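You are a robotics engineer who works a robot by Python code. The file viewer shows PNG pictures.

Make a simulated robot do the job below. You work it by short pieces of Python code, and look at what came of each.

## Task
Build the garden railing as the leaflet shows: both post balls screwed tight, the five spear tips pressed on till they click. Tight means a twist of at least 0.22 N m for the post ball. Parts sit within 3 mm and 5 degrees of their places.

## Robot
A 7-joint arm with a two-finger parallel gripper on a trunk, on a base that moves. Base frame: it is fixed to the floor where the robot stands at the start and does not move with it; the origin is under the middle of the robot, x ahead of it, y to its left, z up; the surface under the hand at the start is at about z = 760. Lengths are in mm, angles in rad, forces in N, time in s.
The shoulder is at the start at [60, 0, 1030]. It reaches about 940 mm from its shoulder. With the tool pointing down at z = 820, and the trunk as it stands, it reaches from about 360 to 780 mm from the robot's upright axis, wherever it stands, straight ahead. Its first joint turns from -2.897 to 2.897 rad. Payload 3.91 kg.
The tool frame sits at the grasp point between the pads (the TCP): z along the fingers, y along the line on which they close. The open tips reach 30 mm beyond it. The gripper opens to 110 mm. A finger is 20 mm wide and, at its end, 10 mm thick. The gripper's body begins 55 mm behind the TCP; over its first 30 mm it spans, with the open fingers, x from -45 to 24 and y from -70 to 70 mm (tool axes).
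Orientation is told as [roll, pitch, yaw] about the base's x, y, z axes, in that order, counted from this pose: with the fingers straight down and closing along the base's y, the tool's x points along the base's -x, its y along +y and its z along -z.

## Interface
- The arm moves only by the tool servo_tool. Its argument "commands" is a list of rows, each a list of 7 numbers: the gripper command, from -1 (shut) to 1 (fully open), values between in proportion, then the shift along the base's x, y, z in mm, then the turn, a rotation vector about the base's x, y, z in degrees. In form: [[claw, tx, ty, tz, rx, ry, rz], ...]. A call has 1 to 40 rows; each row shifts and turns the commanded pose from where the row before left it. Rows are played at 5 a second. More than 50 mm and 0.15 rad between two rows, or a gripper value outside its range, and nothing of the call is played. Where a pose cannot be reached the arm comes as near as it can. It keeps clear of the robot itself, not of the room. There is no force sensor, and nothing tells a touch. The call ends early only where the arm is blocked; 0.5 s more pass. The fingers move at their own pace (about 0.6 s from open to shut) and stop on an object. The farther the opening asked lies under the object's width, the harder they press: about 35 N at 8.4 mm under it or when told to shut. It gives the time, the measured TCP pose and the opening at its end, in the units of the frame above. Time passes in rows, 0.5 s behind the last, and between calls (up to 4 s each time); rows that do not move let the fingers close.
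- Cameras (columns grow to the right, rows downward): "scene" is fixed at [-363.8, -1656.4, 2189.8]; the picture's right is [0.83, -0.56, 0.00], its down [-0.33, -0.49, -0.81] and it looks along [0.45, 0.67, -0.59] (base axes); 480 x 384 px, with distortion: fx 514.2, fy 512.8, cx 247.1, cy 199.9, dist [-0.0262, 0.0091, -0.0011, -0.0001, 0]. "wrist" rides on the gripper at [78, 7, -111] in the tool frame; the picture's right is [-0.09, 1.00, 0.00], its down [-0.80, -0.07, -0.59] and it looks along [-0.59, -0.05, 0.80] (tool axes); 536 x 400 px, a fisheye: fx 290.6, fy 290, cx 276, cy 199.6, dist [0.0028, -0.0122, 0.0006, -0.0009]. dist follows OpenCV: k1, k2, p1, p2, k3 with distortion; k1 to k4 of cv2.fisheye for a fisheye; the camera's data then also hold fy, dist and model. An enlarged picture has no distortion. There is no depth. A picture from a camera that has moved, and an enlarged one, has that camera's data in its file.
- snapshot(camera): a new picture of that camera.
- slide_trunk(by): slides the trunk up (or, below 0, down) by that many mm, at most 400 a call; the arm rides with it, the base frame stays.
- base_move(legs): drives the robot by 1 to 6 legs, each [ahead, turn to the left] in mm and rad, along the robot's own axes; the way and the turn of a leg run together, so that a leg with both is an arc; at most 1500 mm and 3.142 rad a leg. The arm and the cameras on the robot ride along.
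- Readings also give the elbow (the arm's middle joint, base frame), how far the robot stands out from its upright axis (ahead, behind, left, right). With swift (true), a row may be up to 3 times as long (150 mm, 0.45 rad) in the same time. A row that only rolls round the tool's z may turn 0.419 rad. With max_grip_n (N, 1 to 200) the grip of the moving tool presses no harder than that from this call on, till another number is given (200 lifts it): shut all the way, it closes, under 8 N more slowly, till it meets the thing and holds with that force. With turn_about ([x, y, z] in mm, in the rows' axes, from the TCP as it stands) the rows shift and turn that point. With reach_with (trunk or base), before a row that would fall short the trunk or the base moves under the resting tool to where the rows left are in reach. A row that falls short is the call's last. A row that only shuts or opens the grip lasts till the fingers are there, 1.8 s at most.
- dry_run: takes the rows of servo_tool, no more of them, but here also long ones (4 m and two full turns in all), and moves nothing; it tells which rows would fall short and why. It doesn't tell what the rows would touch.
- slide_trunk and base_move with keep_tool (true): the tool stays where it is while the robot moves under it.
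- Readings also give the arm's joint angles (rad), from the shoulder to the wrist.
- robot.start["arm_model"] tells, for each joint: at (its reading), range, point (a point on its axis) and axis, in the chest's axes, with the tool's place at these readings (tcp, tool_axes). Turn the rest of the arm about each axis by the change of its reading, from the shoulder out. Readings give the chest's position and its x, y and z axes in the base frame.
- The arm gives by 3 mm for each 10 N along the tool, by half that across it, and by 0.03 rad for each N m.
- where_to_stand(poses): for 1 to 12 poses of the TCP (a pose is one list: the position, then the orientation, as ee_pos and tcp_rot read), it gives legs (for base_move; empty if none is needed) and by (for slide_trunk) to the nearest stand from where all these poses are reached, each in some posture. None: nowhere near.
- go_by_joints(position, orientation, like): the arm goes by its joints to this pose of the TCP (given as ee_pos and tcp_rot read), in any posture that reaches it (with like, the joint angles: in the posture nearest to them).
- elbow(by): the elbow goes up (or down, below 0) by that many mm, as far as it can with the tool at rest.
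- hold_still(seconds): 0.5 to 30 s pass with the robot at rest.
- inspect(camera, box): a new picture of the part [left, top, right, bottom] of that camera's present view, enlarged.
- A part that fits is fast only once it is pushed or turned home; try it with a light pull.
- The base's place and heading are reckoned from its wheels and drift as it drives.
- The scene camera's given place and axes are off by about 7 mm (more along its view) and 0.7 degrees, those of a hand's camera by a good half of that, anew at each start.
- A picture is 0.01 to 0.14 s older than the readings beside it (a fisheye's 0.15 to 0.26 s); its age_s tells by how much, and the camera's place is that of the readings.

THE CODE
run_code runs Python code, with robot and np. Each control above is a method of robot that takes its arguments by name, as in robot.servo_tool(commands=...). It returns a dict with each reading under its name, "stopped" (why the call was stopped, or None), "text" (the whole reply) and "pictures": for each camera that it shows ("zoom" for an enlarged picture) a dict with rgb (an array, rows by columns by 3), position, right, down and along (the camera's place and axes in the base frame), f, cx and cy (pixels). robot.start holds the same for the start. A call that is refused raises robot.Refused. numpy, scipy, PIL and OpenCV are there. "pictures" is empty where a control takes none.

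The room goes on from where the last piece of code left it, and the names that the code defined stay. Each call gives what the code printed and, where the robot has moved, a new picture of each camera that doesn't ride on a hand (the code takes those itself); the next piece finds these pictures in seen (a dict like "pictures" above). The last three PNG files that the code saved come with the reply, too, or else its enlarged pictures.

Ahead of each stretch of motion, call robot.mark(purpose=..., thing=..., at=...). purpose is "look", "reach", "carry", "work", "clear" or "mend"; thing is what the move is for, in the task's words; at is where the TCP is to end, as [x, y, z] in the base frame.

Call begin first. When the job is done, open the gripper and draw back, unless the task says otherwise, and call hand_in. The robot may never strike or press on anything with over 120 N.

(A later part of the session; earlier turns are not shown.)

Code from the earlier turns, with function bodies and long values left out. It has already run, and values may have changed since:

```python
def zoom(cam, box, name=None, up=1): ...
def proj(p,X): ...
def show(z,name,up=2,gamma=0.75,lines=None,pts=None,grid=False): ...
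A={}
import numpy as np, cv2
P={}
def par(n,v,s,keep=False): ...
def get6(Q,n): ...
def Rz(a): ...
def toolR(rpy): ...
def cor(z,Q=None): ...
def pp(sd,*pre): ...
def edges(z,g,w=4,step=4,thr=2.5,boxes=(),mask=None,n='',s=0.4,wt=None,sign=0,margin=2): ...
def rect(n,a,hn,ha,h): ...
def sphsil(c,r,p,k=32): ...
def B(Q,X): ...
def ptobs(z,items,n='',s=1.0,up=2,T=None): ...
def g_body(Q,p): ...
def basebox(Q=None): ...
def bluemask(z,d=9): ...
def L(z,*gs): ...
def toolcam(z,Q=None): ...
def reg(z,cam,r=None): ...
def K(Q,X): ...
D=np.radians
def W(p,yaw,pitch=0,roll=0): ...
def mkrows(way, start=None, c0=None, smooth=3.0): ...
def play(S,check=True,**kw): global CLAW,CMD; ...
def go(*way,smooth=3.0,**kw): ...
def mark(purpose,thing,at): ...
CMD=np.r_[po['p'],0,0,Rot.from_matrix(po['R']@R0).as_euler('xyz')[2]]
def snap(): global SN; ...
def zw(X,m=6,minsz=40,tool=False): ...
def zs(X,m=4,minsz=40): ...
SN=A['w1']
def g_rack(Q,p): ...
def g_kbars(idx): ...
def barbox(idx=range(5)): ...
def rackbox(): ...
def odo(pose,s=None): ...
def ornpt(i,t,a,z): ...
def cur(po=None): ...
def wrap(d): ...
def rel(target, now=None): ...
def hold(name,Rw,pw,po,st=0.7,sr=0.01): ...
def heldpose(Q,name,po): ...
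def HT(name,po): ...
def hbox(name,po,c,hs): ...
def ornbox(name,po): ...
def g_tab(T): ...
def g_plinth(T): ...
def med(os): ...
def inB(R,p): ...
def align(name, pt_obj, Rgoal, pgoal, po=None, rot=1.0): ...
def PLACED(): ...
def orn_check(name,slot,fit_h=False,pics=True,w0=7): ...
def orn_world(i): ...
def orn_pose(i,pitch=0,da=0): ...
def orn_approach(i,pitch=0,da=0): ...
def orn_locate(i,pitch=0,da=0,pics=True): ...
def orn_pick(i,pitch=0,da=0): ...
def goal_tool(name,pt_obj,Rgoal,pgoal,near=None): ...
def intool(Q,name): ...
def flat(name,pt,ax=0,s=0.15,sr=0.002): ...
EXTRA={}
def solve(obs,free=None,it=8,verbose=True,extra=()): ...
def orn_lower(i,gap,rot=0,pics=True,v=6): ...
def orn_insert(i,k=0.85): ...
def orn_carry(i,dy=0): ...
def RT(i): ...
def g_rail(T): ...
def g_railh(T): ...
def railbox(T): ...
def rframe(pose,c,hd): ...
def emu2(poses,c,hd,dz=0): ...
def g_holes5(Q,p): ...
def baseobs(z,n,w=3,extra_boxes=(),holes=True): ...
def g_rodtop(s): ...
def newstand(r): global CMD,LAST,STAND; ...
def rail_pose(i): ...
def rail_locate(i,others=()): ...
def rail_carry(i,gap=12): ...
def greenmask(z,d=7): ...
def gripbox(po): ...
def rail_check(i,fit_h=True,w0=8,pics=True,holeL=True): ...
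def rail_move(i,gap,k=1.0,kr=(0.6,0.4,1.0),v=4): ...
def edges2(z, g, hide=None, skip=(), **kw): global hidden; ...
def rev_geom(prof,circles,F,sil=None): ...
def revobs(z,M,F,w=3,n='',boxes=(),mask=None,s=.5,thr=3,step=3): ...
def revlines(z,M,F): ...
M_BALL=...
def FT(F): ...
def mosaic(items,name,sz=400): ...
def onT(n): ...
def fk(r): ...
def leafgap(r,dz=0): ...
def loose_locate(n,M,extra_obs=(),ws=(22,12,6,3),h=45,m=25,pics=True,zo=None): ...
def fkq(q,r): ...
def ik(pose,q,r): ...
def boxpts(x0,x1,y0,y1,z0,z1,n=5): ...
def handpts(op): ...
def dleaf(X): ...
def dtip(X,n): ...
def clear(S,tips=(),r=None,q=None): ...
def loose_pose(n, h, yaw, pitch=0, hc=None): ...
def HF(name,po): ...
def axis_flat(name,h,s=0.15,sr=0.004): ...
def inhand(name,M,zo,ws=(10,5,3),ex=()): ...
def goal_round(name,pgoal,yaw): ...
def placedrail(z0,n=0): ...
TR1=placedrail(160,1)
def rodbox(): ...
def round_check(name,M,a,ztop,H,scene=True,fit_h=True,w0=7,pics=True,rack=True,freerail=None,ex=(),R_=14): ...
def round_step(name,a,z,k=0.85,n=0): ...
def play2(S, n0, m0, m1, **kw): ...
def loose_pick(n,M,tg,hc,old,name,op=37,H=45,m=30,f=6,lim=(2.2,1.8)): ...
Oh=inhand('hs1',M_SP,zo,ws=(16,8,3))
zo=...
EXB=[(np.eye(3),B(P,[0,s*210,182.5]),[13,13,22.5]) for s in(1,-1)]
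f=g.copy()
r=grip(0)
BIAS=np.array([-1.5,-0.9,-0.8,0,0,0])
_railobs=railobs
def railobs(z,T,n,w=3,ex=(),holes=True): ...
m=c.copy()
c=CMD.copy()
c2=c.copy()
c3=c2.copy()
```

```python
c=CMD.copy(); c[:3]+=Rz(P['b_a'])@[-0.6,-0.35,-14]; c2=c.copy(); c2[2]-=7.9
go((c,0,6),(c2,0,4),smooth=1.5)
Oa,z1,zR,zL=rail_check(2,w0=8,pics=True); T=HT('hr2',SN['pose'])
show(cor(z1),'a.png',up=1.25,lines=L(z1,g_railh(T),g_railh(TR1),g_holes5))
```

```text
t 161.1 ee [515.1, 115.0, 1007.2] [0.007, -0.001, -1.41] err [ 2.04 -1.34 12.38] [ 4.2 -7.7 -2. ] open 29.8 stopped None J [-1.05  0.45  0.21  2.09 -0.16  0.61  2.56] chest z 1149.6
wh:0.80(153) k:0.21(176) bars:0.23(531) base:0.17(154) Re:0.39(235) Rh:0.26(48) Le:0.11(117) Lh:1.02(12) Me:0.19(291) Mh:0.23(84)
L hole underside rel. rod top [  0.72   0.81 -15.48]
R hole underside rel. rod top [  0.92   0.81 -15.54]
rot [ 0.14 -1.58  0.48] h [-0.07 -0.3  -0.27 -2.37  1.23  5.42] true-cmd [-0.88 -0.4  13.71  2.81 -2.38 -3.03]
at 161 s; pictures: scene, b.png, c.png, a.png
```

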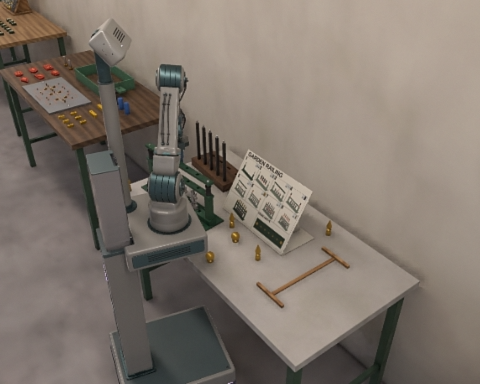

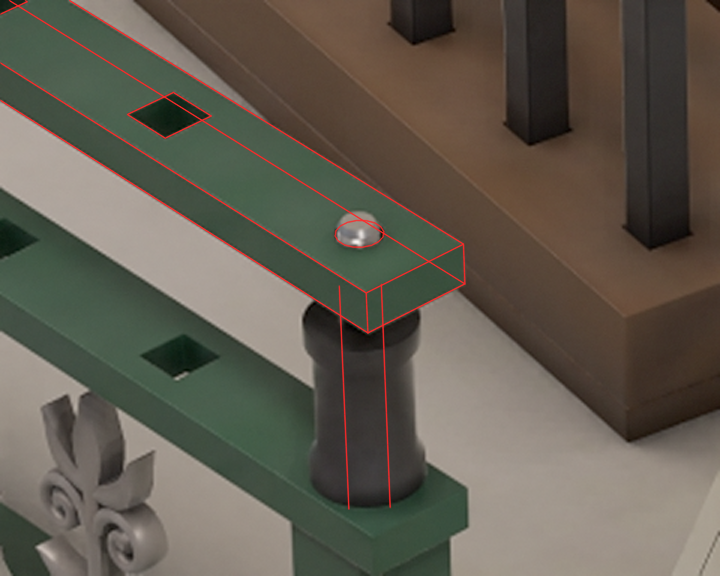

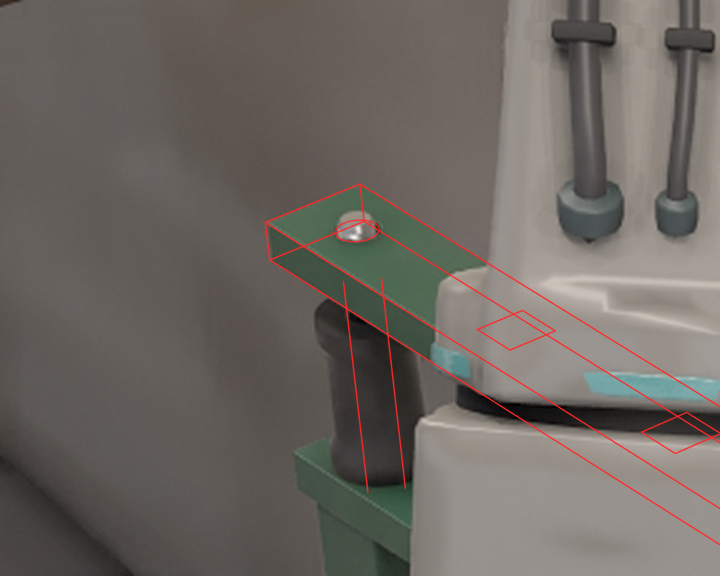

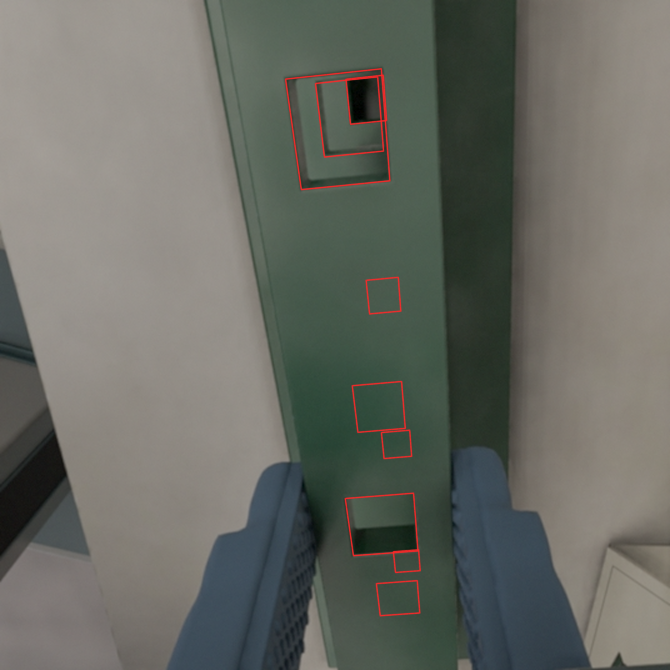

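```python
mark('mend','rail',B(P,[0,0,205+11+16]))
c=CMD.copy(); c[2]+=14.8; c2=c.copy(); c2[:3]+=Rz(P['b_a'])@[-0.15,-0.2,0]
go((c,0,6),(c2,0,1),smooth=1)
Oa,z1,zR,zL=rail_check(2,w0=8,pics=False)
```

```text
t 162.2 ee [514.0, 114.6, 1008.2] [0.0, -0.004, -1.412] err [ 1.06 -1.52 -1.42] [ 0.1 -1.3 -4. ] open 29.8 stopped None J [-1.05  0.44  0.21  2.1  -0.16  0.62  2.56] chest z 1150.1
wh:0.77(154) k:0.16(177) bars:0.24(506) base:0.26(162) Re:0.37(235) Rh:0.29(49) Le:0.14(115) Lh:0.97(15) Me:0.16(300) Mh:0.19(86)
L hole underside rel. rod top [  0.37  -0.5  -15.57]
R hole underside rel. rod top [ -0.15  -0.5  -13.83]
rot [-4.15  4.36 -1.25] h [-0.1  -0.39  1.04 -3.05  4.36  5.21] true-cmd [-1.15 -1.36 -1.6   0.03 -6.   -4.53]
at 162 s; pictures: scene, 469_zoom.png, 470_zoom.png, 471_zoom.png
```

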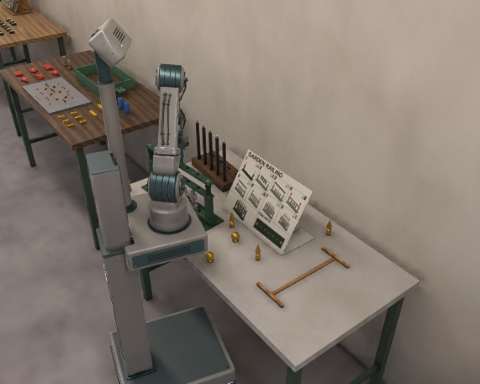

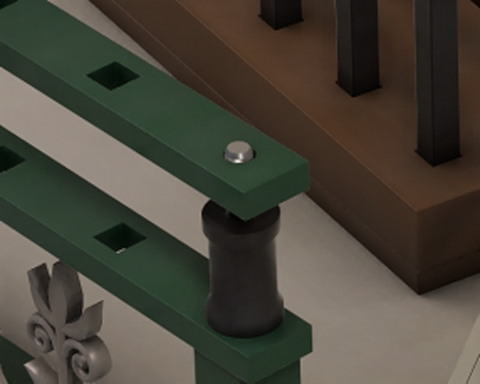

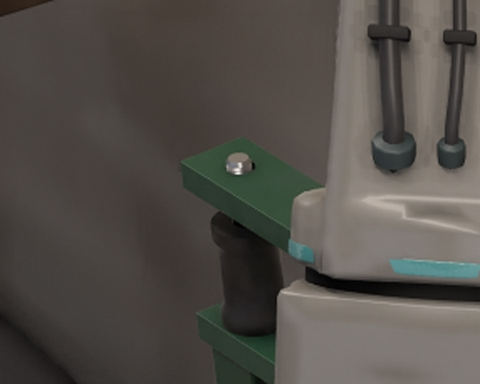

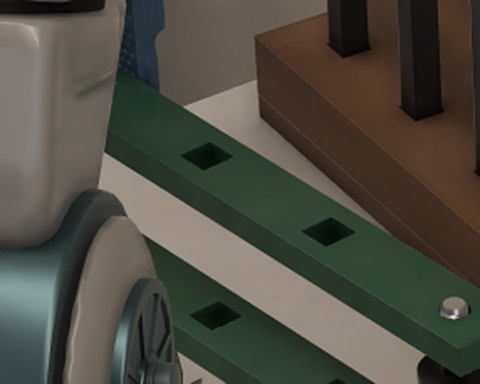

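```python
c=CMD.copy(); c[:3]+=Rz(P['b_a'])@[-0.15,0.3,0]; c2=c.copy(); c2[2]-=5.5
go((c,0,.6),(c2,0,2),smooth=1)
Oa,z1,zR,zL=rail_check(2,w0=8,pics=True)
```

```text
t 163.2 ee [513.6, 116.4, 1003.2] [-0.002, -0.002, -1.412] err [ 0.86  0.01 -0.92] [ 1.7  1.  -4. ] open 29.8 stopped None J [-1.05  0.45  0.21  2.1  -0.16  0.6   2.56] chest z 1150.3
wh:0.83(151) k:0.28(177) bars:0.21(579) base:0.33(156) Re:0.35(233) Rh:0.22(49) Le:0.21(117) Lh:1.04(12) Me:0.12(289) Mh:0.31(83)
L hole underside rel. rod top [ -0.06  -0.05 -18.05]
R hole underside rel. rod top [ -0.2   -0.05 -18.25]
rot [ 0.46  4.55 -0.35] h [-0.1  -0.27  1.2  -2.84  5.44  5.  ] true-cmd [-1.23 -1.47  0.3   0.89 -1.6  -3.44]
at 163 s; pictures: scene, b.png, c.png
```

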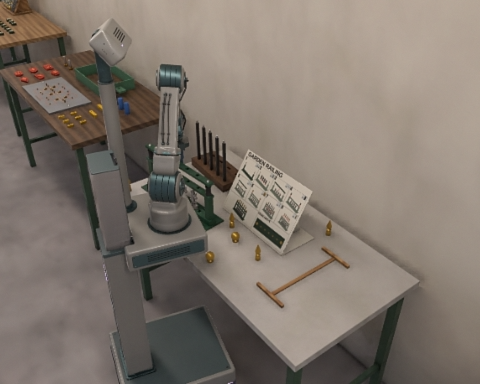

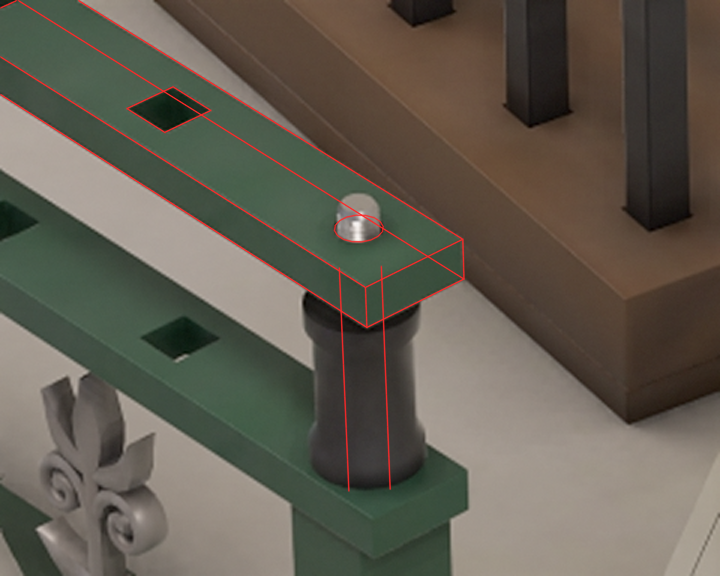

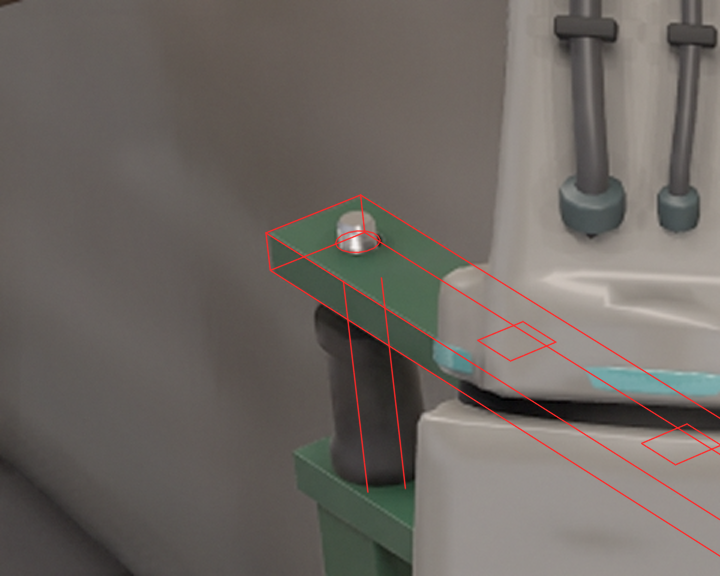

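```python
mark('carry','rail',B(P,[0,0,205+11+16]))
c=CMD.copy(); c[2]-=11.3
go((c,0,4),smooth=1.2)
Oa,z1,zR,zL=rail_check(2,w0=8,pics=True)
```

```text
t 164.3 ee [514.3, 115.7, 993.9] [0.005, -0.003, -1.412] err [ 1.56 -0.69  1.08] [ 1.9 -6.1 -4. ] open 29.8 stopped None J [-1.06  0.47  0.2   2.11 -0.17  0.58  2.57] chest z 1150.4
wh:0.72(153) k:0.22(178) bars:0.26(558) base:0.18(158) Re:0.25(229) Rh:0.30(51) Le:0.17(106) Lh:1.01(13) Me:0.14(301) Mh:0.34(85)
L hole underside rel. rod top [  0.3    0.5  -27.28]
R hole underside rel. rod top [ -0.19   0.5  -27.44]
rot [ 0.38  3.15 -1.15] h [-0.14 -0.14  1.4  -2.79  3.7   4.47] true-cmd [-1.09 -1.01  2.19  0.56 -1.73 -3.71]
at 164 s; pictures: scene, b.png, c.png
```

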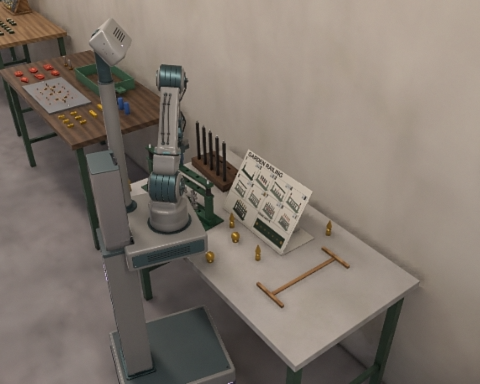

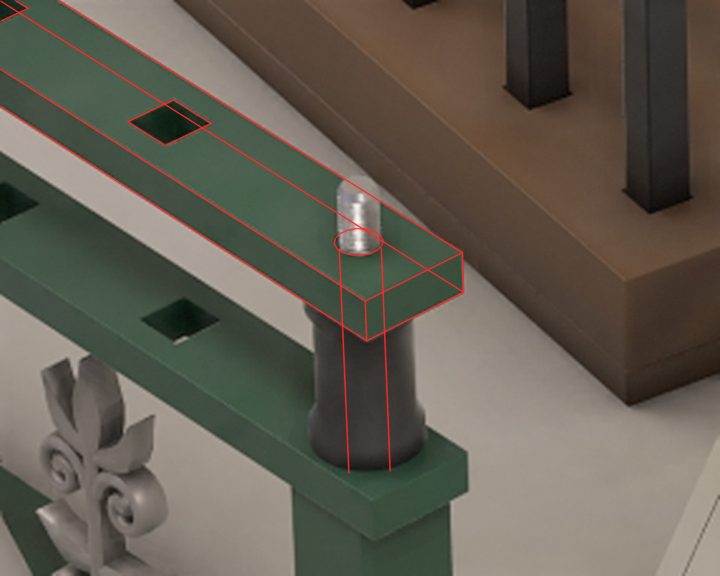

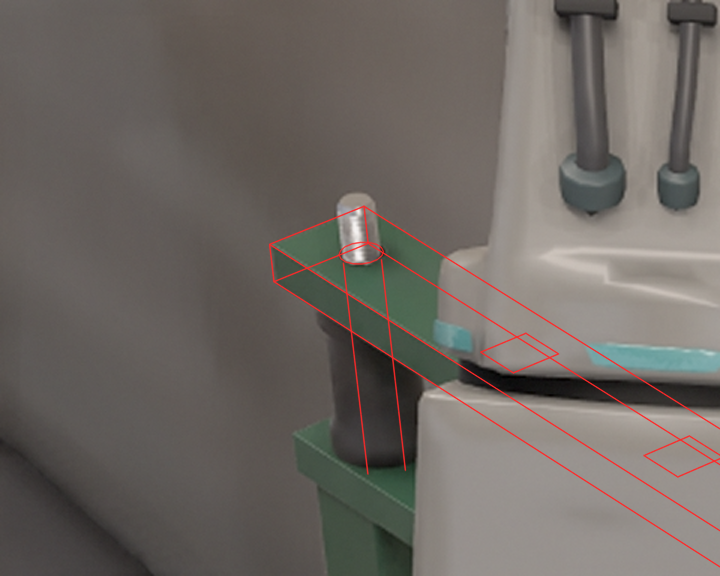

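```python
par('pr2_n',0,.5);par('pr2_a',0.3,.5);par('pr2_z',0,.7);par('pr2_w',0,.0015); TR2=placedrail(217.1,2); RAILS=[TR1,TR2]
a=CMD.copy(); a[2]+=2.0; b=a.copy(); b[2]+=45; c=W([560,-20,1120],D(-25))
mark('clear','rail',c)
go((a,0,2.5),(a+[0,0,.5,0,0,0],50,.3),(b,52,25),(c,52,40,8.3))
snap(); A['w9a']=zw(B(P,[[-60,-240,0],[60,-240,0],[0,0,217],[0,-210,235]])); A['w9b']=zw(B(P,[[-60,240,0],[60,240,0],[0,0,217],[0,210,235]]))
A['s9R']=zs(B(P,[[0,-240,140],[0,-60,240]]))
mark('reach','post ball',[578,-257,800])
r=robot.base_move(legs=[[0,D(-55)],[-192,0],[0,D(52)]]); print(r['text']); newstand(r); print(CMD)
show(SN,'a.png'); show(cor(A['w9a']),'b.png',up=1.5,lines=L(A['w9a'],g_railh(TR2),g_rail(TR2),g_rodtop(-1)))
```

```text
t 167.5 ee [561.2, -19.5, 1119.6] [-0.004, 0.003, -0.438] err [ 1.2  0.5 -0.4] [-2.4  4.4 -1.7] open 51.2 stopped None J [-0.6   0.08  0.32  2.22 -0.03  0.86  1.15] chest z 1150.3
Traceback (most recent call last):
  File "code81", line 6, in <module>
    snap(); A['w9a']=zw(B(P,[[-60,-240,0],[60,-240,0],[0,0,217],[0,-210,235]])); A['w9b']=zw(B(P,[[-60,240,0],[60,240,0],[0,0,217],[0,210,235]]))
                                                                                          ~~^^^^^^^^^^^^^^^^^^^^^^^^^^^^^^^^^^^^^^^^^^^^^^^^^^^^^
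  File "code15", line 8, in zw
    return reg(zoom('wrist',box),'wrist')
               ~~~~^^^^^^^^^^^^^
  File "code2", line 3, in zoom
    r=robot.inspect(camera=cam, box=[int(b) for b in box])
Refused: -7 is not a number from 0 to 400
at 168 s; pictures: scene, 494_zoom.png
```

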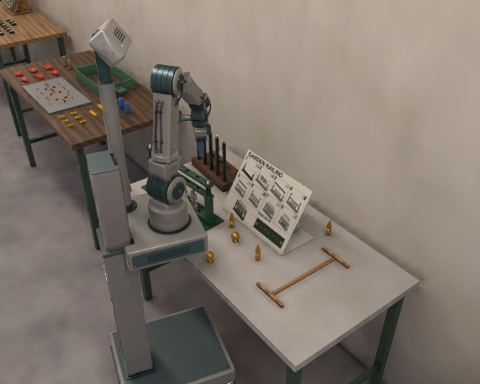

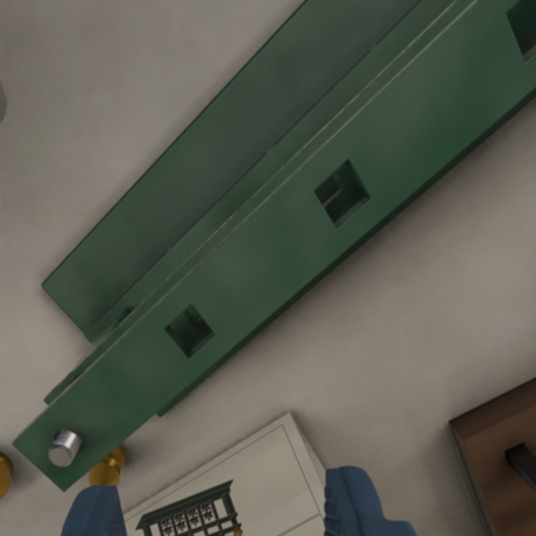

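```python
def zw(X,m=6,minsz=40,tool=False):
    q=proj(toolcam(SN) if tool else cor(SN),X); q=np.clip(q,[0,0],[536,400]); lo=q.min(0)-m; hi=q.max(0)+m; c=(lo+hi)/2; h=np.maximum((hi-lo)/2,minsz/2)
    box=[max(0,c[0]-h[0]),max(0,c[1]-h[1]),min(536,c[0]+h[0]),min(400,c[1]+h[1])]
    return reg(zoom('wrist',box),'wrist')
A['s9R']=zs(B(P,[[0,-240,140],[0,-60,240]]))
mark('reach','post ball',[578,-257,800])
r=robot.base_move(legs=[[0,D(-55)],[-192,0],[0,D(52)]]); print(r['text']); newstand(r); print(CMD)
show(SN,'a.png',up=1.5)
A['w10a']=zw(B(P,[[-60,-240,0],[60,-240,0],[0,0,217],[0,-210,235]])); A['w10b']=zw(B(P,[[-60,240,0],[60,240,0],[0,0,217],[0,210,235]])); A['w10k']=zw(K(P,[[-30,-155,0],[110,-155,40],[-30,150,40],[0,-124,200]]))
for k,n in(('w10a','b.png'),('w10k','c.png')): show(cor(A[k]),n,up=1.5,lines=L(A[k],g_railh(TR2),g_rail(TR2),g_rodtop(-1),lambda Q,p:B(Q,rect(0,0,Q['dPW'],Q['dPL'],Q['dPT'])),g_rack,g_kbars(range(5))))
```

```text
time_s: 173.9
ee_pos: [508.1, 124.2, 1118.5]
tcp_rot: [-0.005, 0.003, -0.527]
opening: 51.2
joint angles: [-0.597, 0.077, 0.316, 2.217, -0.03, 0.855, 1.154]
elbow: [274.2, -46.4, 1523.9]
trunk travel left (down, up): [-595.0, 15.0]
robot x, y, heading: [158.4, -59.0, -0.3]
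stands out: [338.0, 254.0, 337.0, 258.0]
chest position: [160.2, -56.5, 1150.3]
chest axes: [[0.9544, -0.2986, -0.0001], [0.2986, 0.9544, -0.0001], [0.0001, 0.0, 1.0]]
[ 507.55  124.71 1119.1     0.      0.     -0.53]
at 174 s; pictures: scene, a.png, b.png, c.png
```

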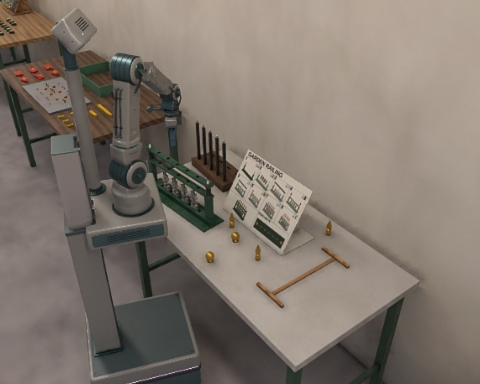

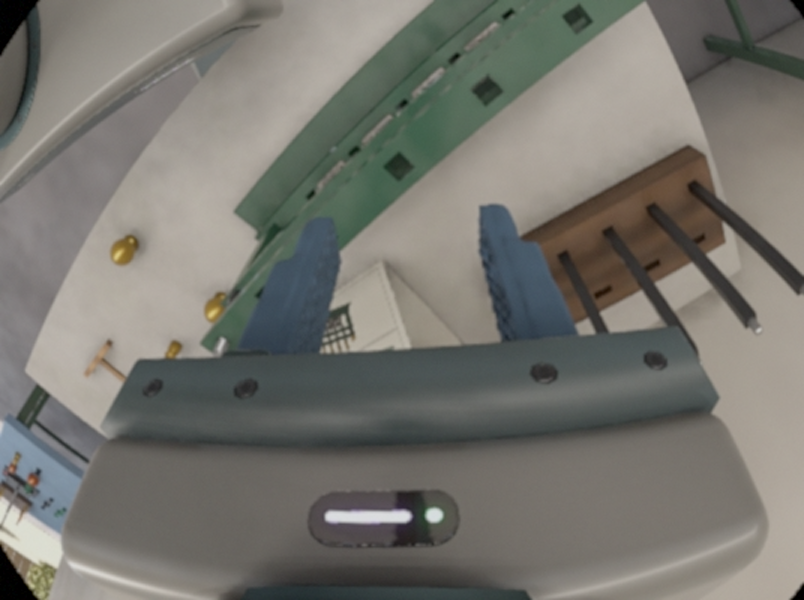

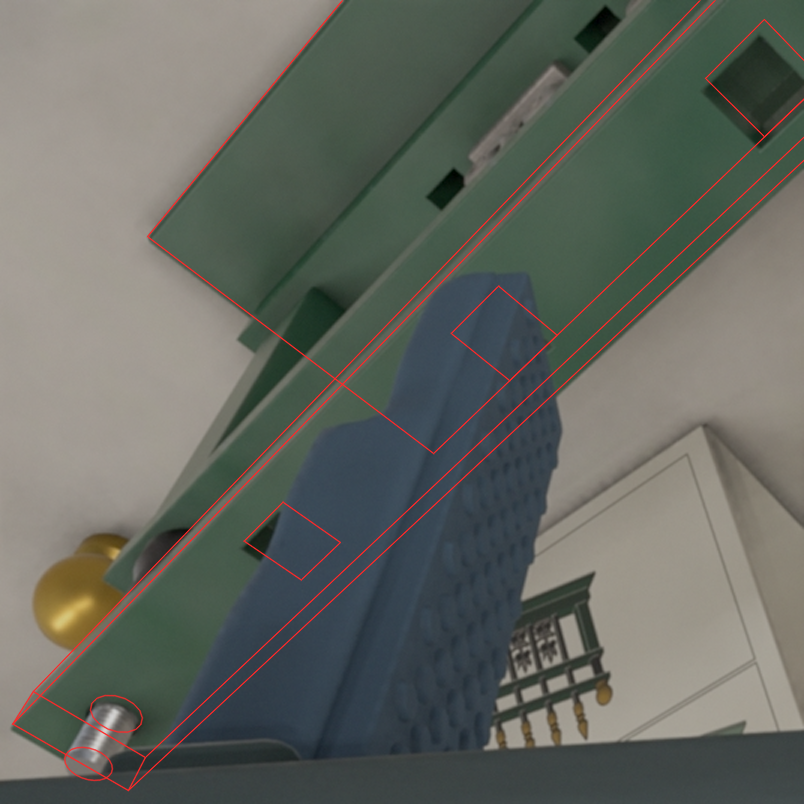

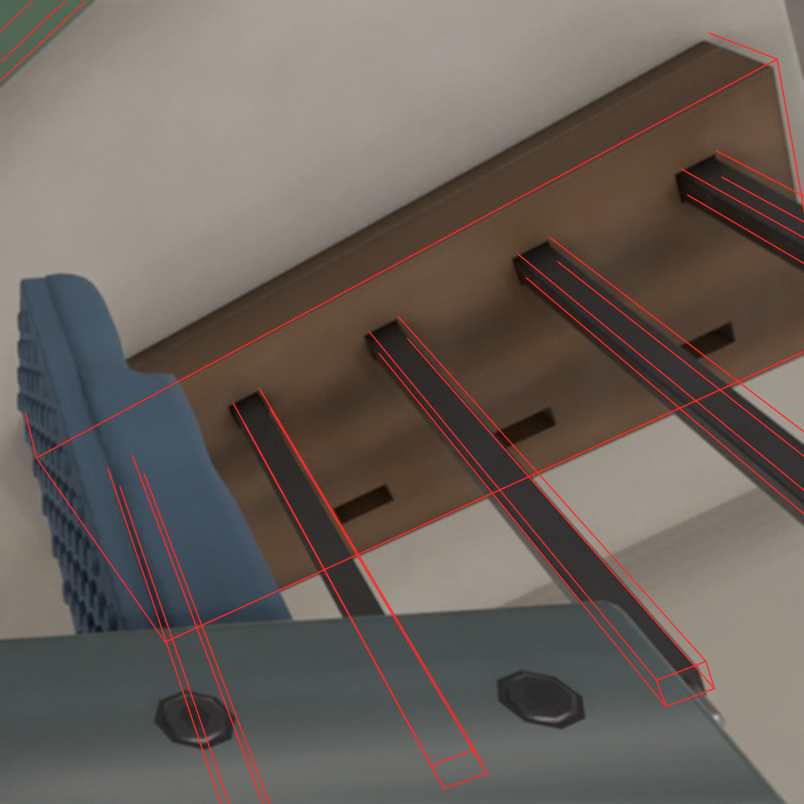

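```python
pid=f"n{SN['pose']['id']}_"; gb=gripbox(SN['pose'])
Op=[ptobs(A['w10a'],[('-dPW,-dPL,dPT',(149,237))],'b',up=1.5),ptobs(A['w10a'],[('-rHS,rHS,0',(760,36)),('-rHS,-rHS,0',(702,91)),('rHS,-rHS,0',(760,147))],'r',T=TR2,up=1.5),ptobs(A['w10k'],[('-kF,kL,kH',(773,68)),('-kF,kL,0',(705,41))],'k',T=K,up=1.5)]
sd=solve(Op,free=['st3',pid],verbose=False); med(Op); pp(sd,'st')
def frameobs(z,n,w,occ):
    rb=sum([railbox(T) for T in RAILS],[]); m=bluemask(z)
    o=[edges(z,g_body,w=w,boxes=basebox()+PLACED()+[(r_,c_,np.array(h_)+[1.5,1.5,0]) for r_,c_,h_ in rb]+occ,mask=m,n=n+'B',s=.8,step=6),edges(z,g_holes5,w=w,boxes=basebox()+PLACED()+rb+occ,mask=m,n=n+'Bh',s=.4,step=3),
       edges(z,g_railh(RAILS[-1]),w=w,boxes=rb+occ,mask=m,n=n+'Rh',s=.4,step=3),edges(z,g_rail(RAILS[-1]),w=w,boxes=rb+occ,mask=m,n=n+'Re',s=1.0,step=5,thr=6)]
    return [x for x in o if len(x['uv'])>3]
for w_ in(4,3):
    O10=frameobs(A['w10a'],'a',w_,gb+EXB+rodbox())+frameobs(A['w10b'],'b',w_,gb+EXB+rodbox())+[edges(A['w10k'],g_rack,w=w_,boxes=barbox()+rackbox()+gb,mask=bluemask(A['w10k']),n='k',s=.6,step=6),edges(A['w10k'],g_kbars(range(5)),w=w_,boxes=barbox()+rackbox()+gb,mask=bluemask(A['w10k']),n='bars',s=.5,step=6,thr=6)]
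    O9=_railobs(A['s9R'],TR2,'s2',ex=rodbox())+_railobs(A['s9R'],TR1,'s1',ex=railbox(TR2)+EXB)
    sd=solve(O10+O9,free=['st3',pid,'pr'],verbose=False)
med(O10+O9); pp(sd,'')
_rev_geom=rev_geom
def rev_geom(prof,circles,F,sil=None):
    if prof is not M_BALL[0]: return _rev_geom(prof,circles,F,sil)
    g0,hide=_rev_geom(prof,circles,F,[0])
    def g(Q,p,flags=False):
        if flags: return g0(Q,p,True)
        R,t=F(Q); return np.concatenate([g0(Q,p),sphsil(t+R@[0,0,Q['aZ']],Q['aR'],p,40)])
    return g,hide
par('aB',14,1);par('aZ',27,3);par('aH',6,2)
A['s_ball2']=zs([[417,-307,762],[417,-307,810]],minsz=30)
VB=[('s_ball1','ba1'),('w7b1','ba1'),('s_ball2','ba2'),('w8b2','ba2')]
for w_ in(16,10,6,3):
    OBa=sum([revobs(A[k],M_BALL,onT(n),w=w_,n=k,thr=5) for k,n in VB],[]); sd=solve(OBa,free=['a','ba'],verbose=False)
med(OBa); pp(sd,'')
mosaic([(cor(A[k]),revlines(A[k],M_BALL,onT(n))) for k,n in VB],'a.png')
```

```text
b:1.22(1) r:0.33(3) k:0.09(2)
st3_a=-0.0032±0.0018  st3_x=1.97±0.60  st3_y=1.10±1.08
aB:0.21(241) aBh:0.18(21) aRh:0.24(71) aRe:0.33(314) bB:0.37(184) bBh:0.22(32) bRh:0.14(123) bRe:0.20(147) k:0.23(131) bars:0.22(214) s2e:0.20(197) s2h:0.20(54) s1e:0.22(169) s1h:0.20(53)
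n57_0=-0.00±0.50  n57_1=0.00±0.50  n57_2=-0.54±0.06  n57_3=-0.0016±0.0003  n57_4=-0.0014±0.0002  n57_5=-0.0000±0.0015  pr1_a=0.13±0.35  pr1_n=-0.32±0.27  pr1_w=-0.0023±0.0006  pr1_z=-0.12±0.30  pr2_a=0.31±0.05  pr2_n=0.06±0.05  pr2_w=-0.0013±0.0002  pr2_z=-0.07±0.04  st3_a=-0.0050±0.0015  st3_x=1.82±0.54  st3_y=2.00±0.92
s_ball1:0.41(153) w7b1:0.54(134) s_ball2:0.26(151) w8b2:0.48(168)
aB=13.97±0.03  aH=6.00±2.00  aR=18.75±0.01  aZ=26.34±0.04  ba1_x=578.42±0.02  ba1_y=-256.89±0.02  ba2_x=422.44±0.02  ba2_y=-304.09±0.03
at 174 s; pictures: a.png
```

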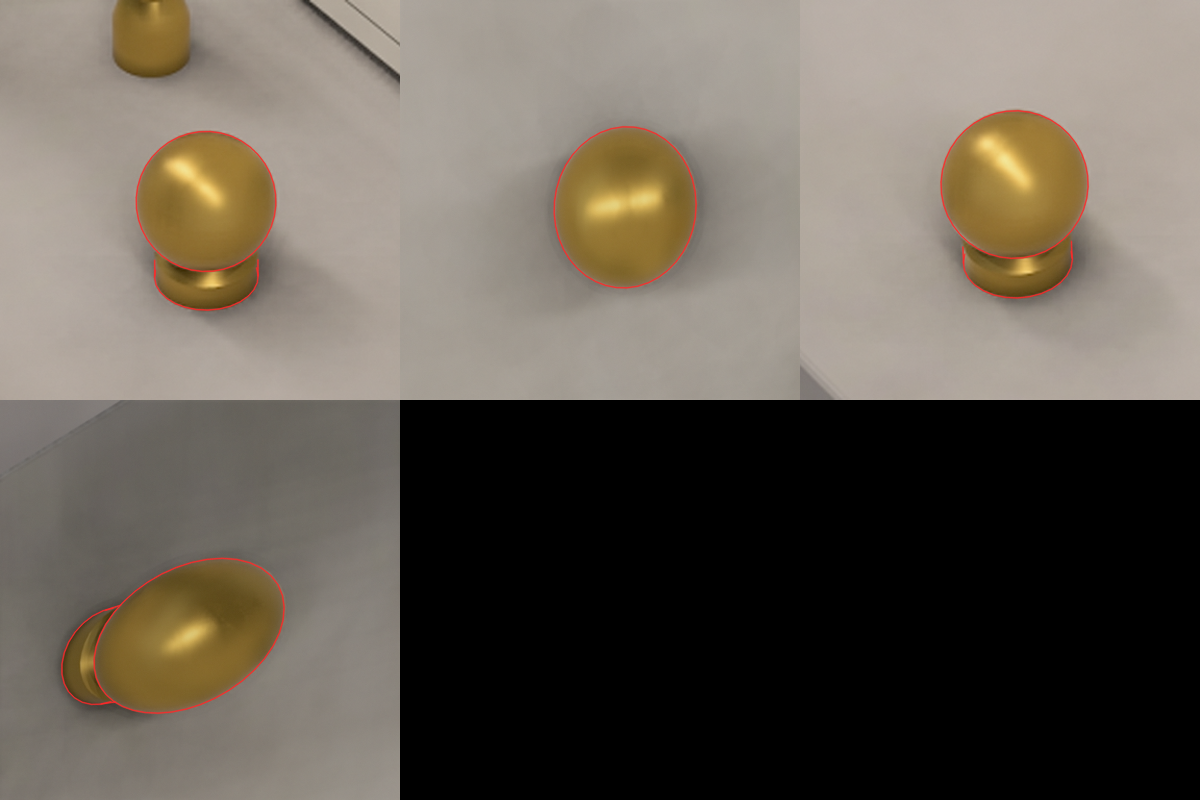

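```python
GY=D(75); g=odo(loose_pose('ba1',40,GY)); h=g.copy(); h[2]+=42; e=g.copy(); e[2]+=110; c=W([565,-190,1085],D(35)); d=g.copy(); d[2]=1000; d[5]=D(62)
S=mkrows([(c,54,45,8.3),(d,54,42,8.3),(e,54,40,8.3),(h,54,25)]); clear(np.r_[S,[np.r_[g,0]]],['tp2','tp3'])
mark('reach','post ball',g); r=play(S)
snap(); Ob1=[o for o in OBa if o['n'] in('s_ball1','w7b1')]
Oo=loose_locate('ba1',M_BALL,Ob1,ws=(30,15,6,3),m=35); show(SN,'a.png',up=1.5)
print((rel(loose_pose('ba1',40,GY))-CMD)*[1,1,1,1e3,1e3,1e3])
```

```text
{'fore-leaf': 162, 'wrist-leaf': 110, 'body-leaf': 75, 'wall': 406, 'table': 10, 'body-tp2': 52, 'body-tp3': 117, 'cam-leaf': 158, 'cam-tp2': 171, 'cam-tp3': 75, 'fing-leaf': 55, 'fing-tp2': 74, 'fing-tp3': 118} q [ 0.18  0.92  0.01  2.1  -0.1   0.11 -1.69]
t 178.4 ee [579.3, -256.6, 841.8] [-0.003, 0.003, 1.312] err [ 1.41 -0.6  -0.71] [-3.7 -2.1 -2. ] open 53.9 stopped None J [ 0.19  0.82  0.04  2.14 -0.16  0.19 -1.63] chest z 1150.3
o:0.46(370)
ba1_x=578.42±0.02  ba1_y=-256.90±0.02  n58_0=0.09±0.07  n58_1=2.05±0.08  n58_2=-1.14±0.08  n58_3=-0.0012±0.0010  n58_4=0.0010±0.0011  n58_5=-0.0000±0.0015
[ -1.28  -0.39 -41.27   3.57  -4.09   1.49]
at 178 s; pictures: scene, b.png, a.png
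```

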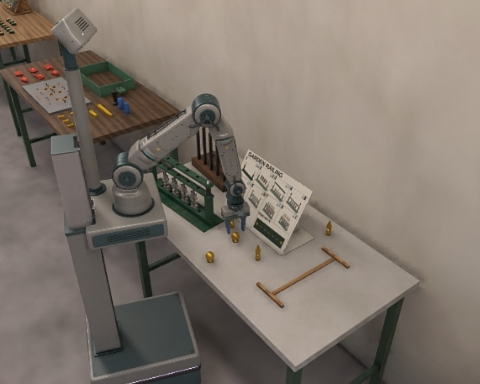

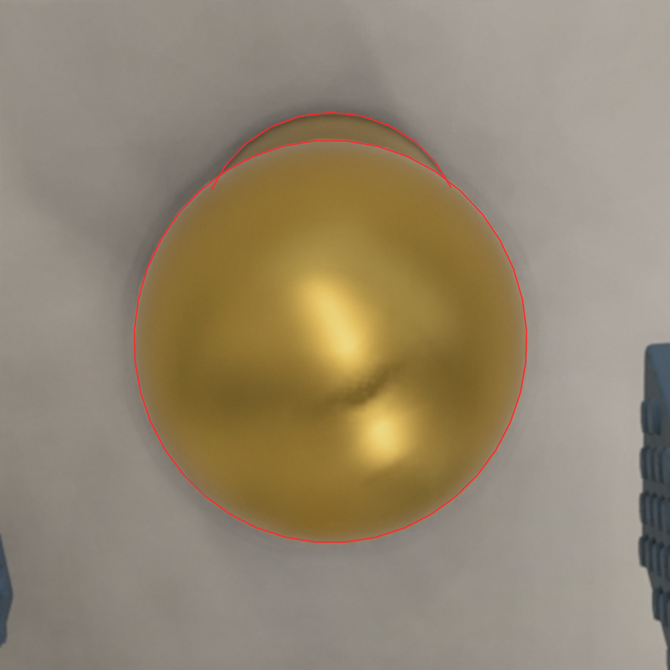

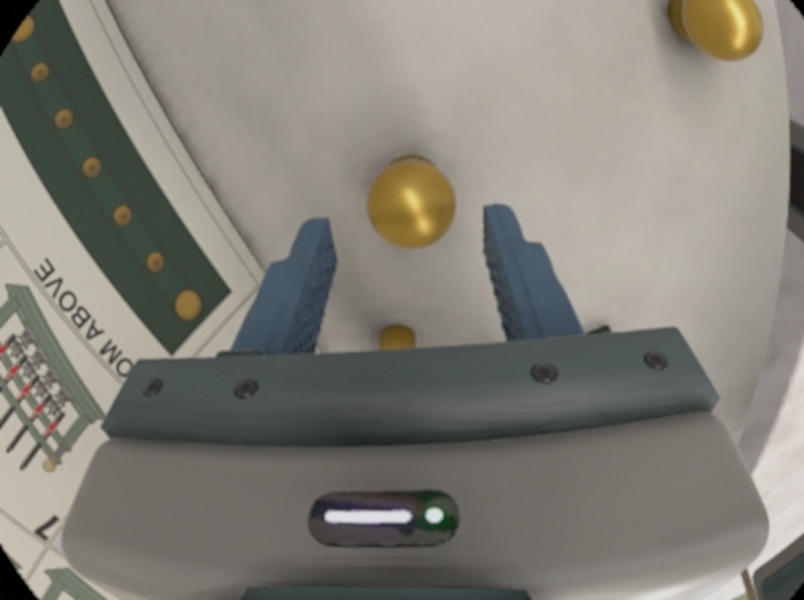

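```python
r=loose_pick('ba1',M_BALL,loose_pose('ba1',40,GY),26.3,Ob1,'hb1',op=46,m=40,f=7); assert 34<r['opening']<40
def ball_flat(name):
    def f(Q):
        R,p=intool(Q,name); return np.array([(p+R@np.array([0,0,26.3]))[1]/0.15])
    return f
EXTRA['hb1']=ball_flat('hb1'); snap(); zo=zw(FT(HF('hb1',SN['pose']))(P,[[0,0,0],[0,0,45]]),m=40)
Oh=inhand('hb1',M_BALL,zo,ws=(16,8,3)); med(Oh); print(get6(P,'hb1_')*[1,1,1,1e3,1e3,1e3],intool(P,'hb1')[1])
def ball_goal(name,a,z,yaw):
    R=toolR([0,0,yaw]); q=odo(W(B(P,[0,a,z])-R@intool(P,name)[1],yaw)); return q
BIAS=np.array([-.5,-.5,-.3,0,0,0])
h=ball_goal('hb1',-210,233.3+6,D(152))-BIAS
a=CMD.copy(); a[2]+=25; b=CMD.copy(); b[2]=1000; b[5]=D(110); c=h.copy(); c[:3]+=[8,-70,42]; c[5]=D(135); e=h.copy(); e[2]+=35; e[1]-=5; f=h.copy(); f[2]+=12
S=mkrows([(a,0,15),(b,0,42),(c,0,40),(e,0,30),(f,0,20),(h,0,8)]); clear(S,['tp2','tp3'])
mark('carry','post ball',B(P,[0,-210,217+40])); r=play(S,max_grip_n=12)
Oa,zo,zz=round_check('hb1',M_BALL,-210,233.3,45,w0=8,R_=19); show(SN,'a.png',up=1.5)
```

```text
t 180.1 ee [578.2, -258.6, 801.2] [-0.003, 0.003, 1.312] err [ 1.27 -2.31 -0.03] [-3.7 -2.1 -2. ] open 45.8 stopped None J [ 0.18  0.92  0.02  2.1  -0.17  0.12 -1.62] chest z 1150.3
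o:0.51(358)
ba1_x=578.42±0.02  ba1_y=-256.90±0.02  n59_0=0.70±0.03  n59_1=0.16±0.05  n59_2=0.60±0.06  n59_3=-0.0043±0.0011  n59_4=0.0011±0.0012  n59_5=0.0000±0.0015
part in tool [-0.48  0.7  13.85]
t 181.3 ee [577.5, -257.4, 801.3] [-0.001, 0.003, 1.312] err [ 0.57 -1.11  0.07] [-3.2 -0.2 -2. ] open 33.1 stopped None J [ 0.18  0.92  0.02  2.1  -0.17  0.12 -1.62] chest z 1150.3
Traceback (most recent call last):
  File "code85", line 2, in <module>
    r=loose_pick('ba1',M_BALL,loose_pose('ba1',40,GY),26.3,Ob1,'hb1',op=46,m=40,f=7); assert 34<r['opening']<40
                                                                                             ^^^^^^^^^^^^^^^^^^
AssertionError
at 181 s; pictures: scene, 512_zoom.png
```

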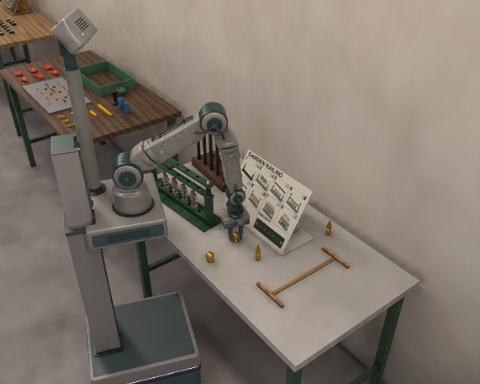

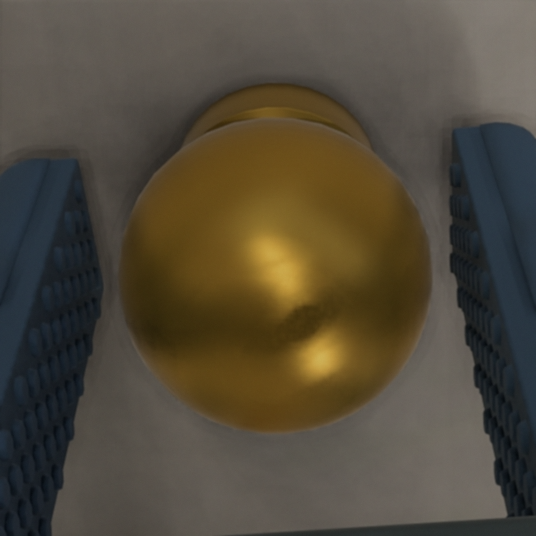

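```python
def ball_flat(name):
    def f(Q):
        R,p=intool(Q,name); return np.array([(p+R@np.array([0,0,26.3]))[1]/0.15])
    return f
EXTRA['hb1']=ball_flat('hb1'); snap(); zo=zw(FT(HF('hb1',SN['pose']))(P,[[0,0,0],[0,0,45]]),m=40)
Oh=inhand('hb1',M_BALL,zo,ws=(16,8,3)); med(Oh); print(get6(P,'hb1_')*[1,1,1,1e3,1e3,1e3],intool(P,'hb1')[1])
show(cor(zo),'b.png',up=1.5,lines=revlines(zo,M_BALL,HF('hb1',SN['pose']))); z=zs([[578,-257,762],[578,-257,830]],minsz=30); show(cor(z),'c.png',up=1.5,lines=revlines(z,M_BALL,onT('ba1')))
```

```text
ih:0.33(281)
[ 0.68  0.19 -0.22  7.1   0.14 -0.  ] [-0.97  0.14 40.37]
at 181 s; pictures: b.png, c.png
```

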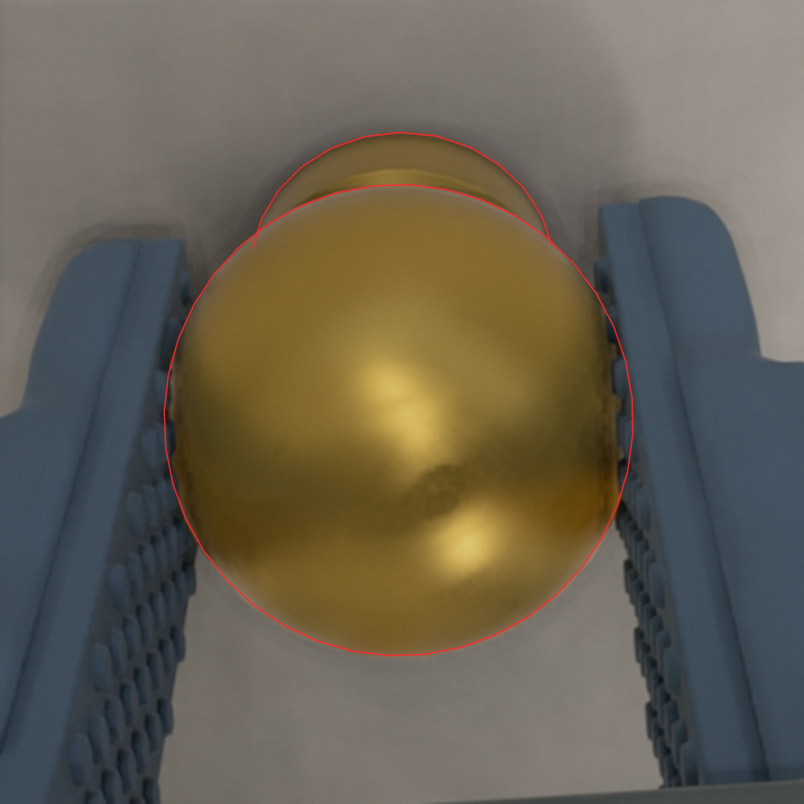

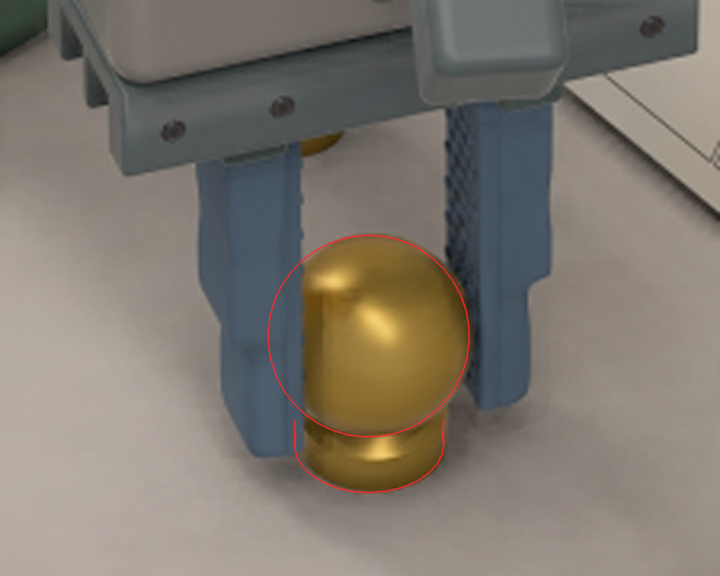

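```python
def ball_goal(name,a,z,yaw):
    R=toolR([0,0,yaw]); q=odo(W(B(P,[0,a,z])-R@intool(P,name)[1],yaw)); return q
BIAS=np.array([-.5,-.5,-.3,0,0,0])
h=ball_goal('hb1',-210,233.3+6,D(152))-BIAS
a=CMD.copy(); a[2]+=25; b=CMD.copy(); b[2]=1000; b[5]=D(110); c=h.copy(); c[:3]+=[8,-70,42]; c[5]=D(135); e=h.copy(); e[2]+=35; e[1]-=5; f=h.copy(); f[2]+=12
S=mkrows([(a,0,15),(b,0,42),(c,0,40),(e,0,30),(f,0,20),(h,0,8)]); clear(S,['tp2','tp3'])
mark('carry','post ball',B(P,[0,-210,217+40])); r=play(S,max_grip_n=12)
Oa,zo,zz=round_check('hb1',M_BALL,-210,233.3,45,w0=8,R_=19); show(SN,'a.png',up=1.5)
```

```text
{'fore-leaf': 163, 'wrist-leaf': 111, 'body-leaf': 77, 'wall': 394, 'table': 11, 'body-tp2': 52, 'body-tp3': 116, 'cam-leaf': 159, 'cam-tp2': 172, 'cam-tp3': 76, 'fing-leaf': 81, 'fing-tp2': 74, 'fing-tp3': 122} q [ 0.38  0.23  0.67  2.37 -0.25  0.61 -2.47]
t 185.3 ee [549.2, -95.4, 1041.2] [-0.002, 0.006, 2.657] err [ 0.91 -0.54 -1.05] [-1.  -6.2 -0.9] open 33.3 stopped None J [ 0.32  0.22  0.61  2.37 -0.22  0.6  -2.5 ] chest z 1150.3
oB:1.58(12) oRe:0.24(122) bB:0.77(175) bRe:0.45(96) k:0.15(80) bars:0.16(296) ih:0.28(275) sc:0.47(76)
bottom rel. target [ 0.22  0.07  6.36  6.77 -0.29] tilt [ 3.35 -5.43] h [ 0.63 -0.    0.19  4.51 -1.2 ] true-cmd [-0.69 -0.38 -0.34 -4.25  3.89 -0.06]
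at 185 s; pictures: scene, b.png, c.png, a.png
```

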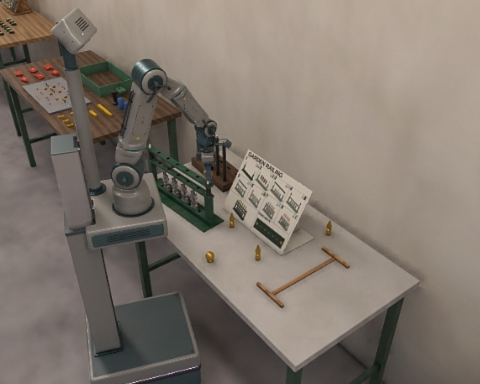

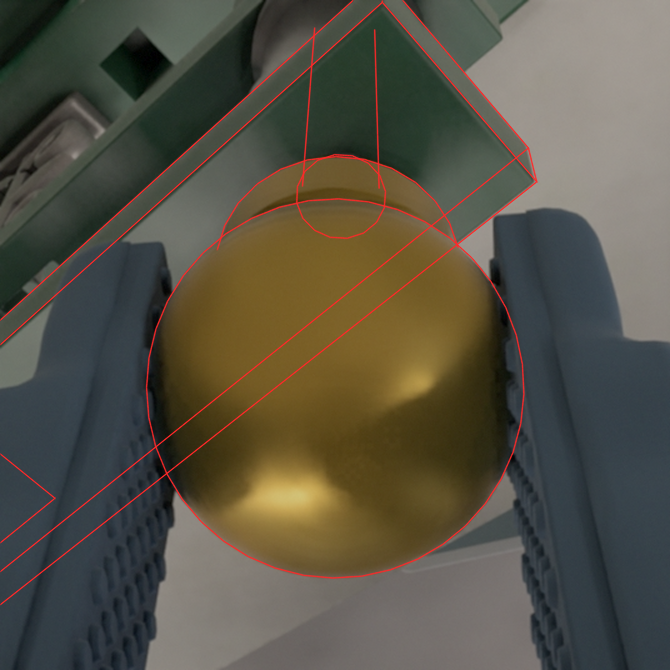

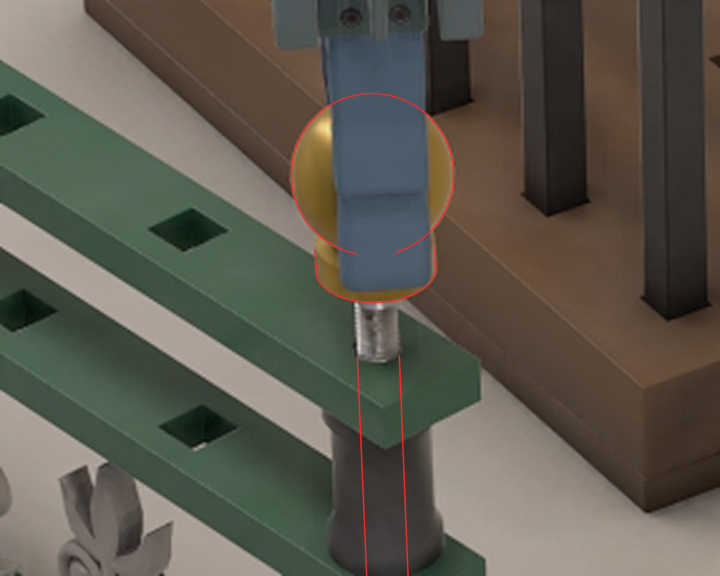

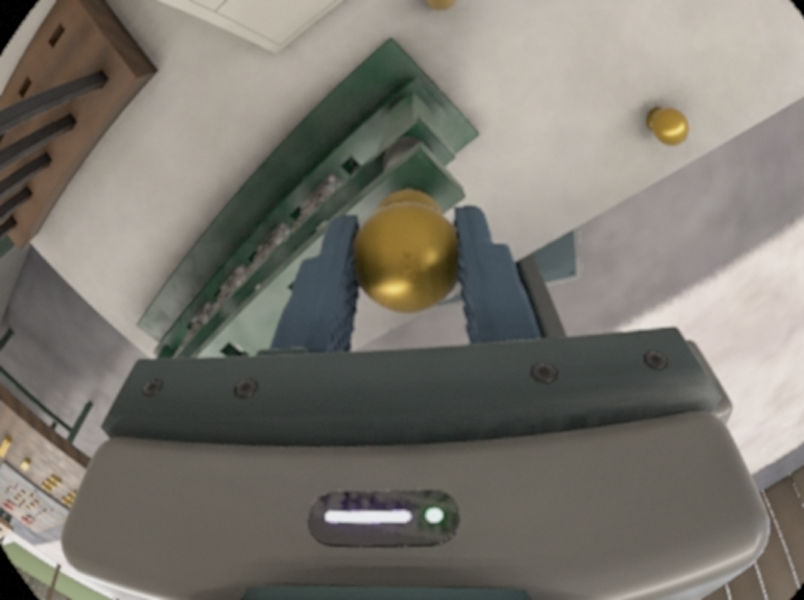

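```python
c=round_step('hb1',-210,233.3-6,k=0.5)
go((c,0,4),smooth=1.2)
Oa,zo,zz=round_check('hb1',M_BALL,-210,217.1,45,w0=6,R_=19,pics=False); show(cor(zz),'c.png',up=1.5,lines=revlines(zz,M_BALL,HF('hb1',SN['pose'])))
```

```text
t 186.5 ee [549.0, -95.9, 1030.7] [-0.002, 0.006, 2.657] err [ 0.82 -0.98  0.8 ] [-1.  -6.2 -0.9] open 33.3 stopped None J [ 0.3   0.25  0.59  2.38 -0.26  0.56 -2.46] chest z 1150.3
oRe:0.22(72) bB:0.83(180) bRe:0.35(75) k:0.18(84) bars:0.18(355) ih:0.29(307) sc:0.45(75)
bottom rel. target [ 0.47  0.29 10.9   8.53  0.08] tilt [ 4.57 -6.61] h [ 0.69  0.09  0.06  5.83 -1.75] true-cmd [-0.29 -0.16  0.49 -4.28  3.63  0.42]
at 186 s; pictures: scene, c.png
```

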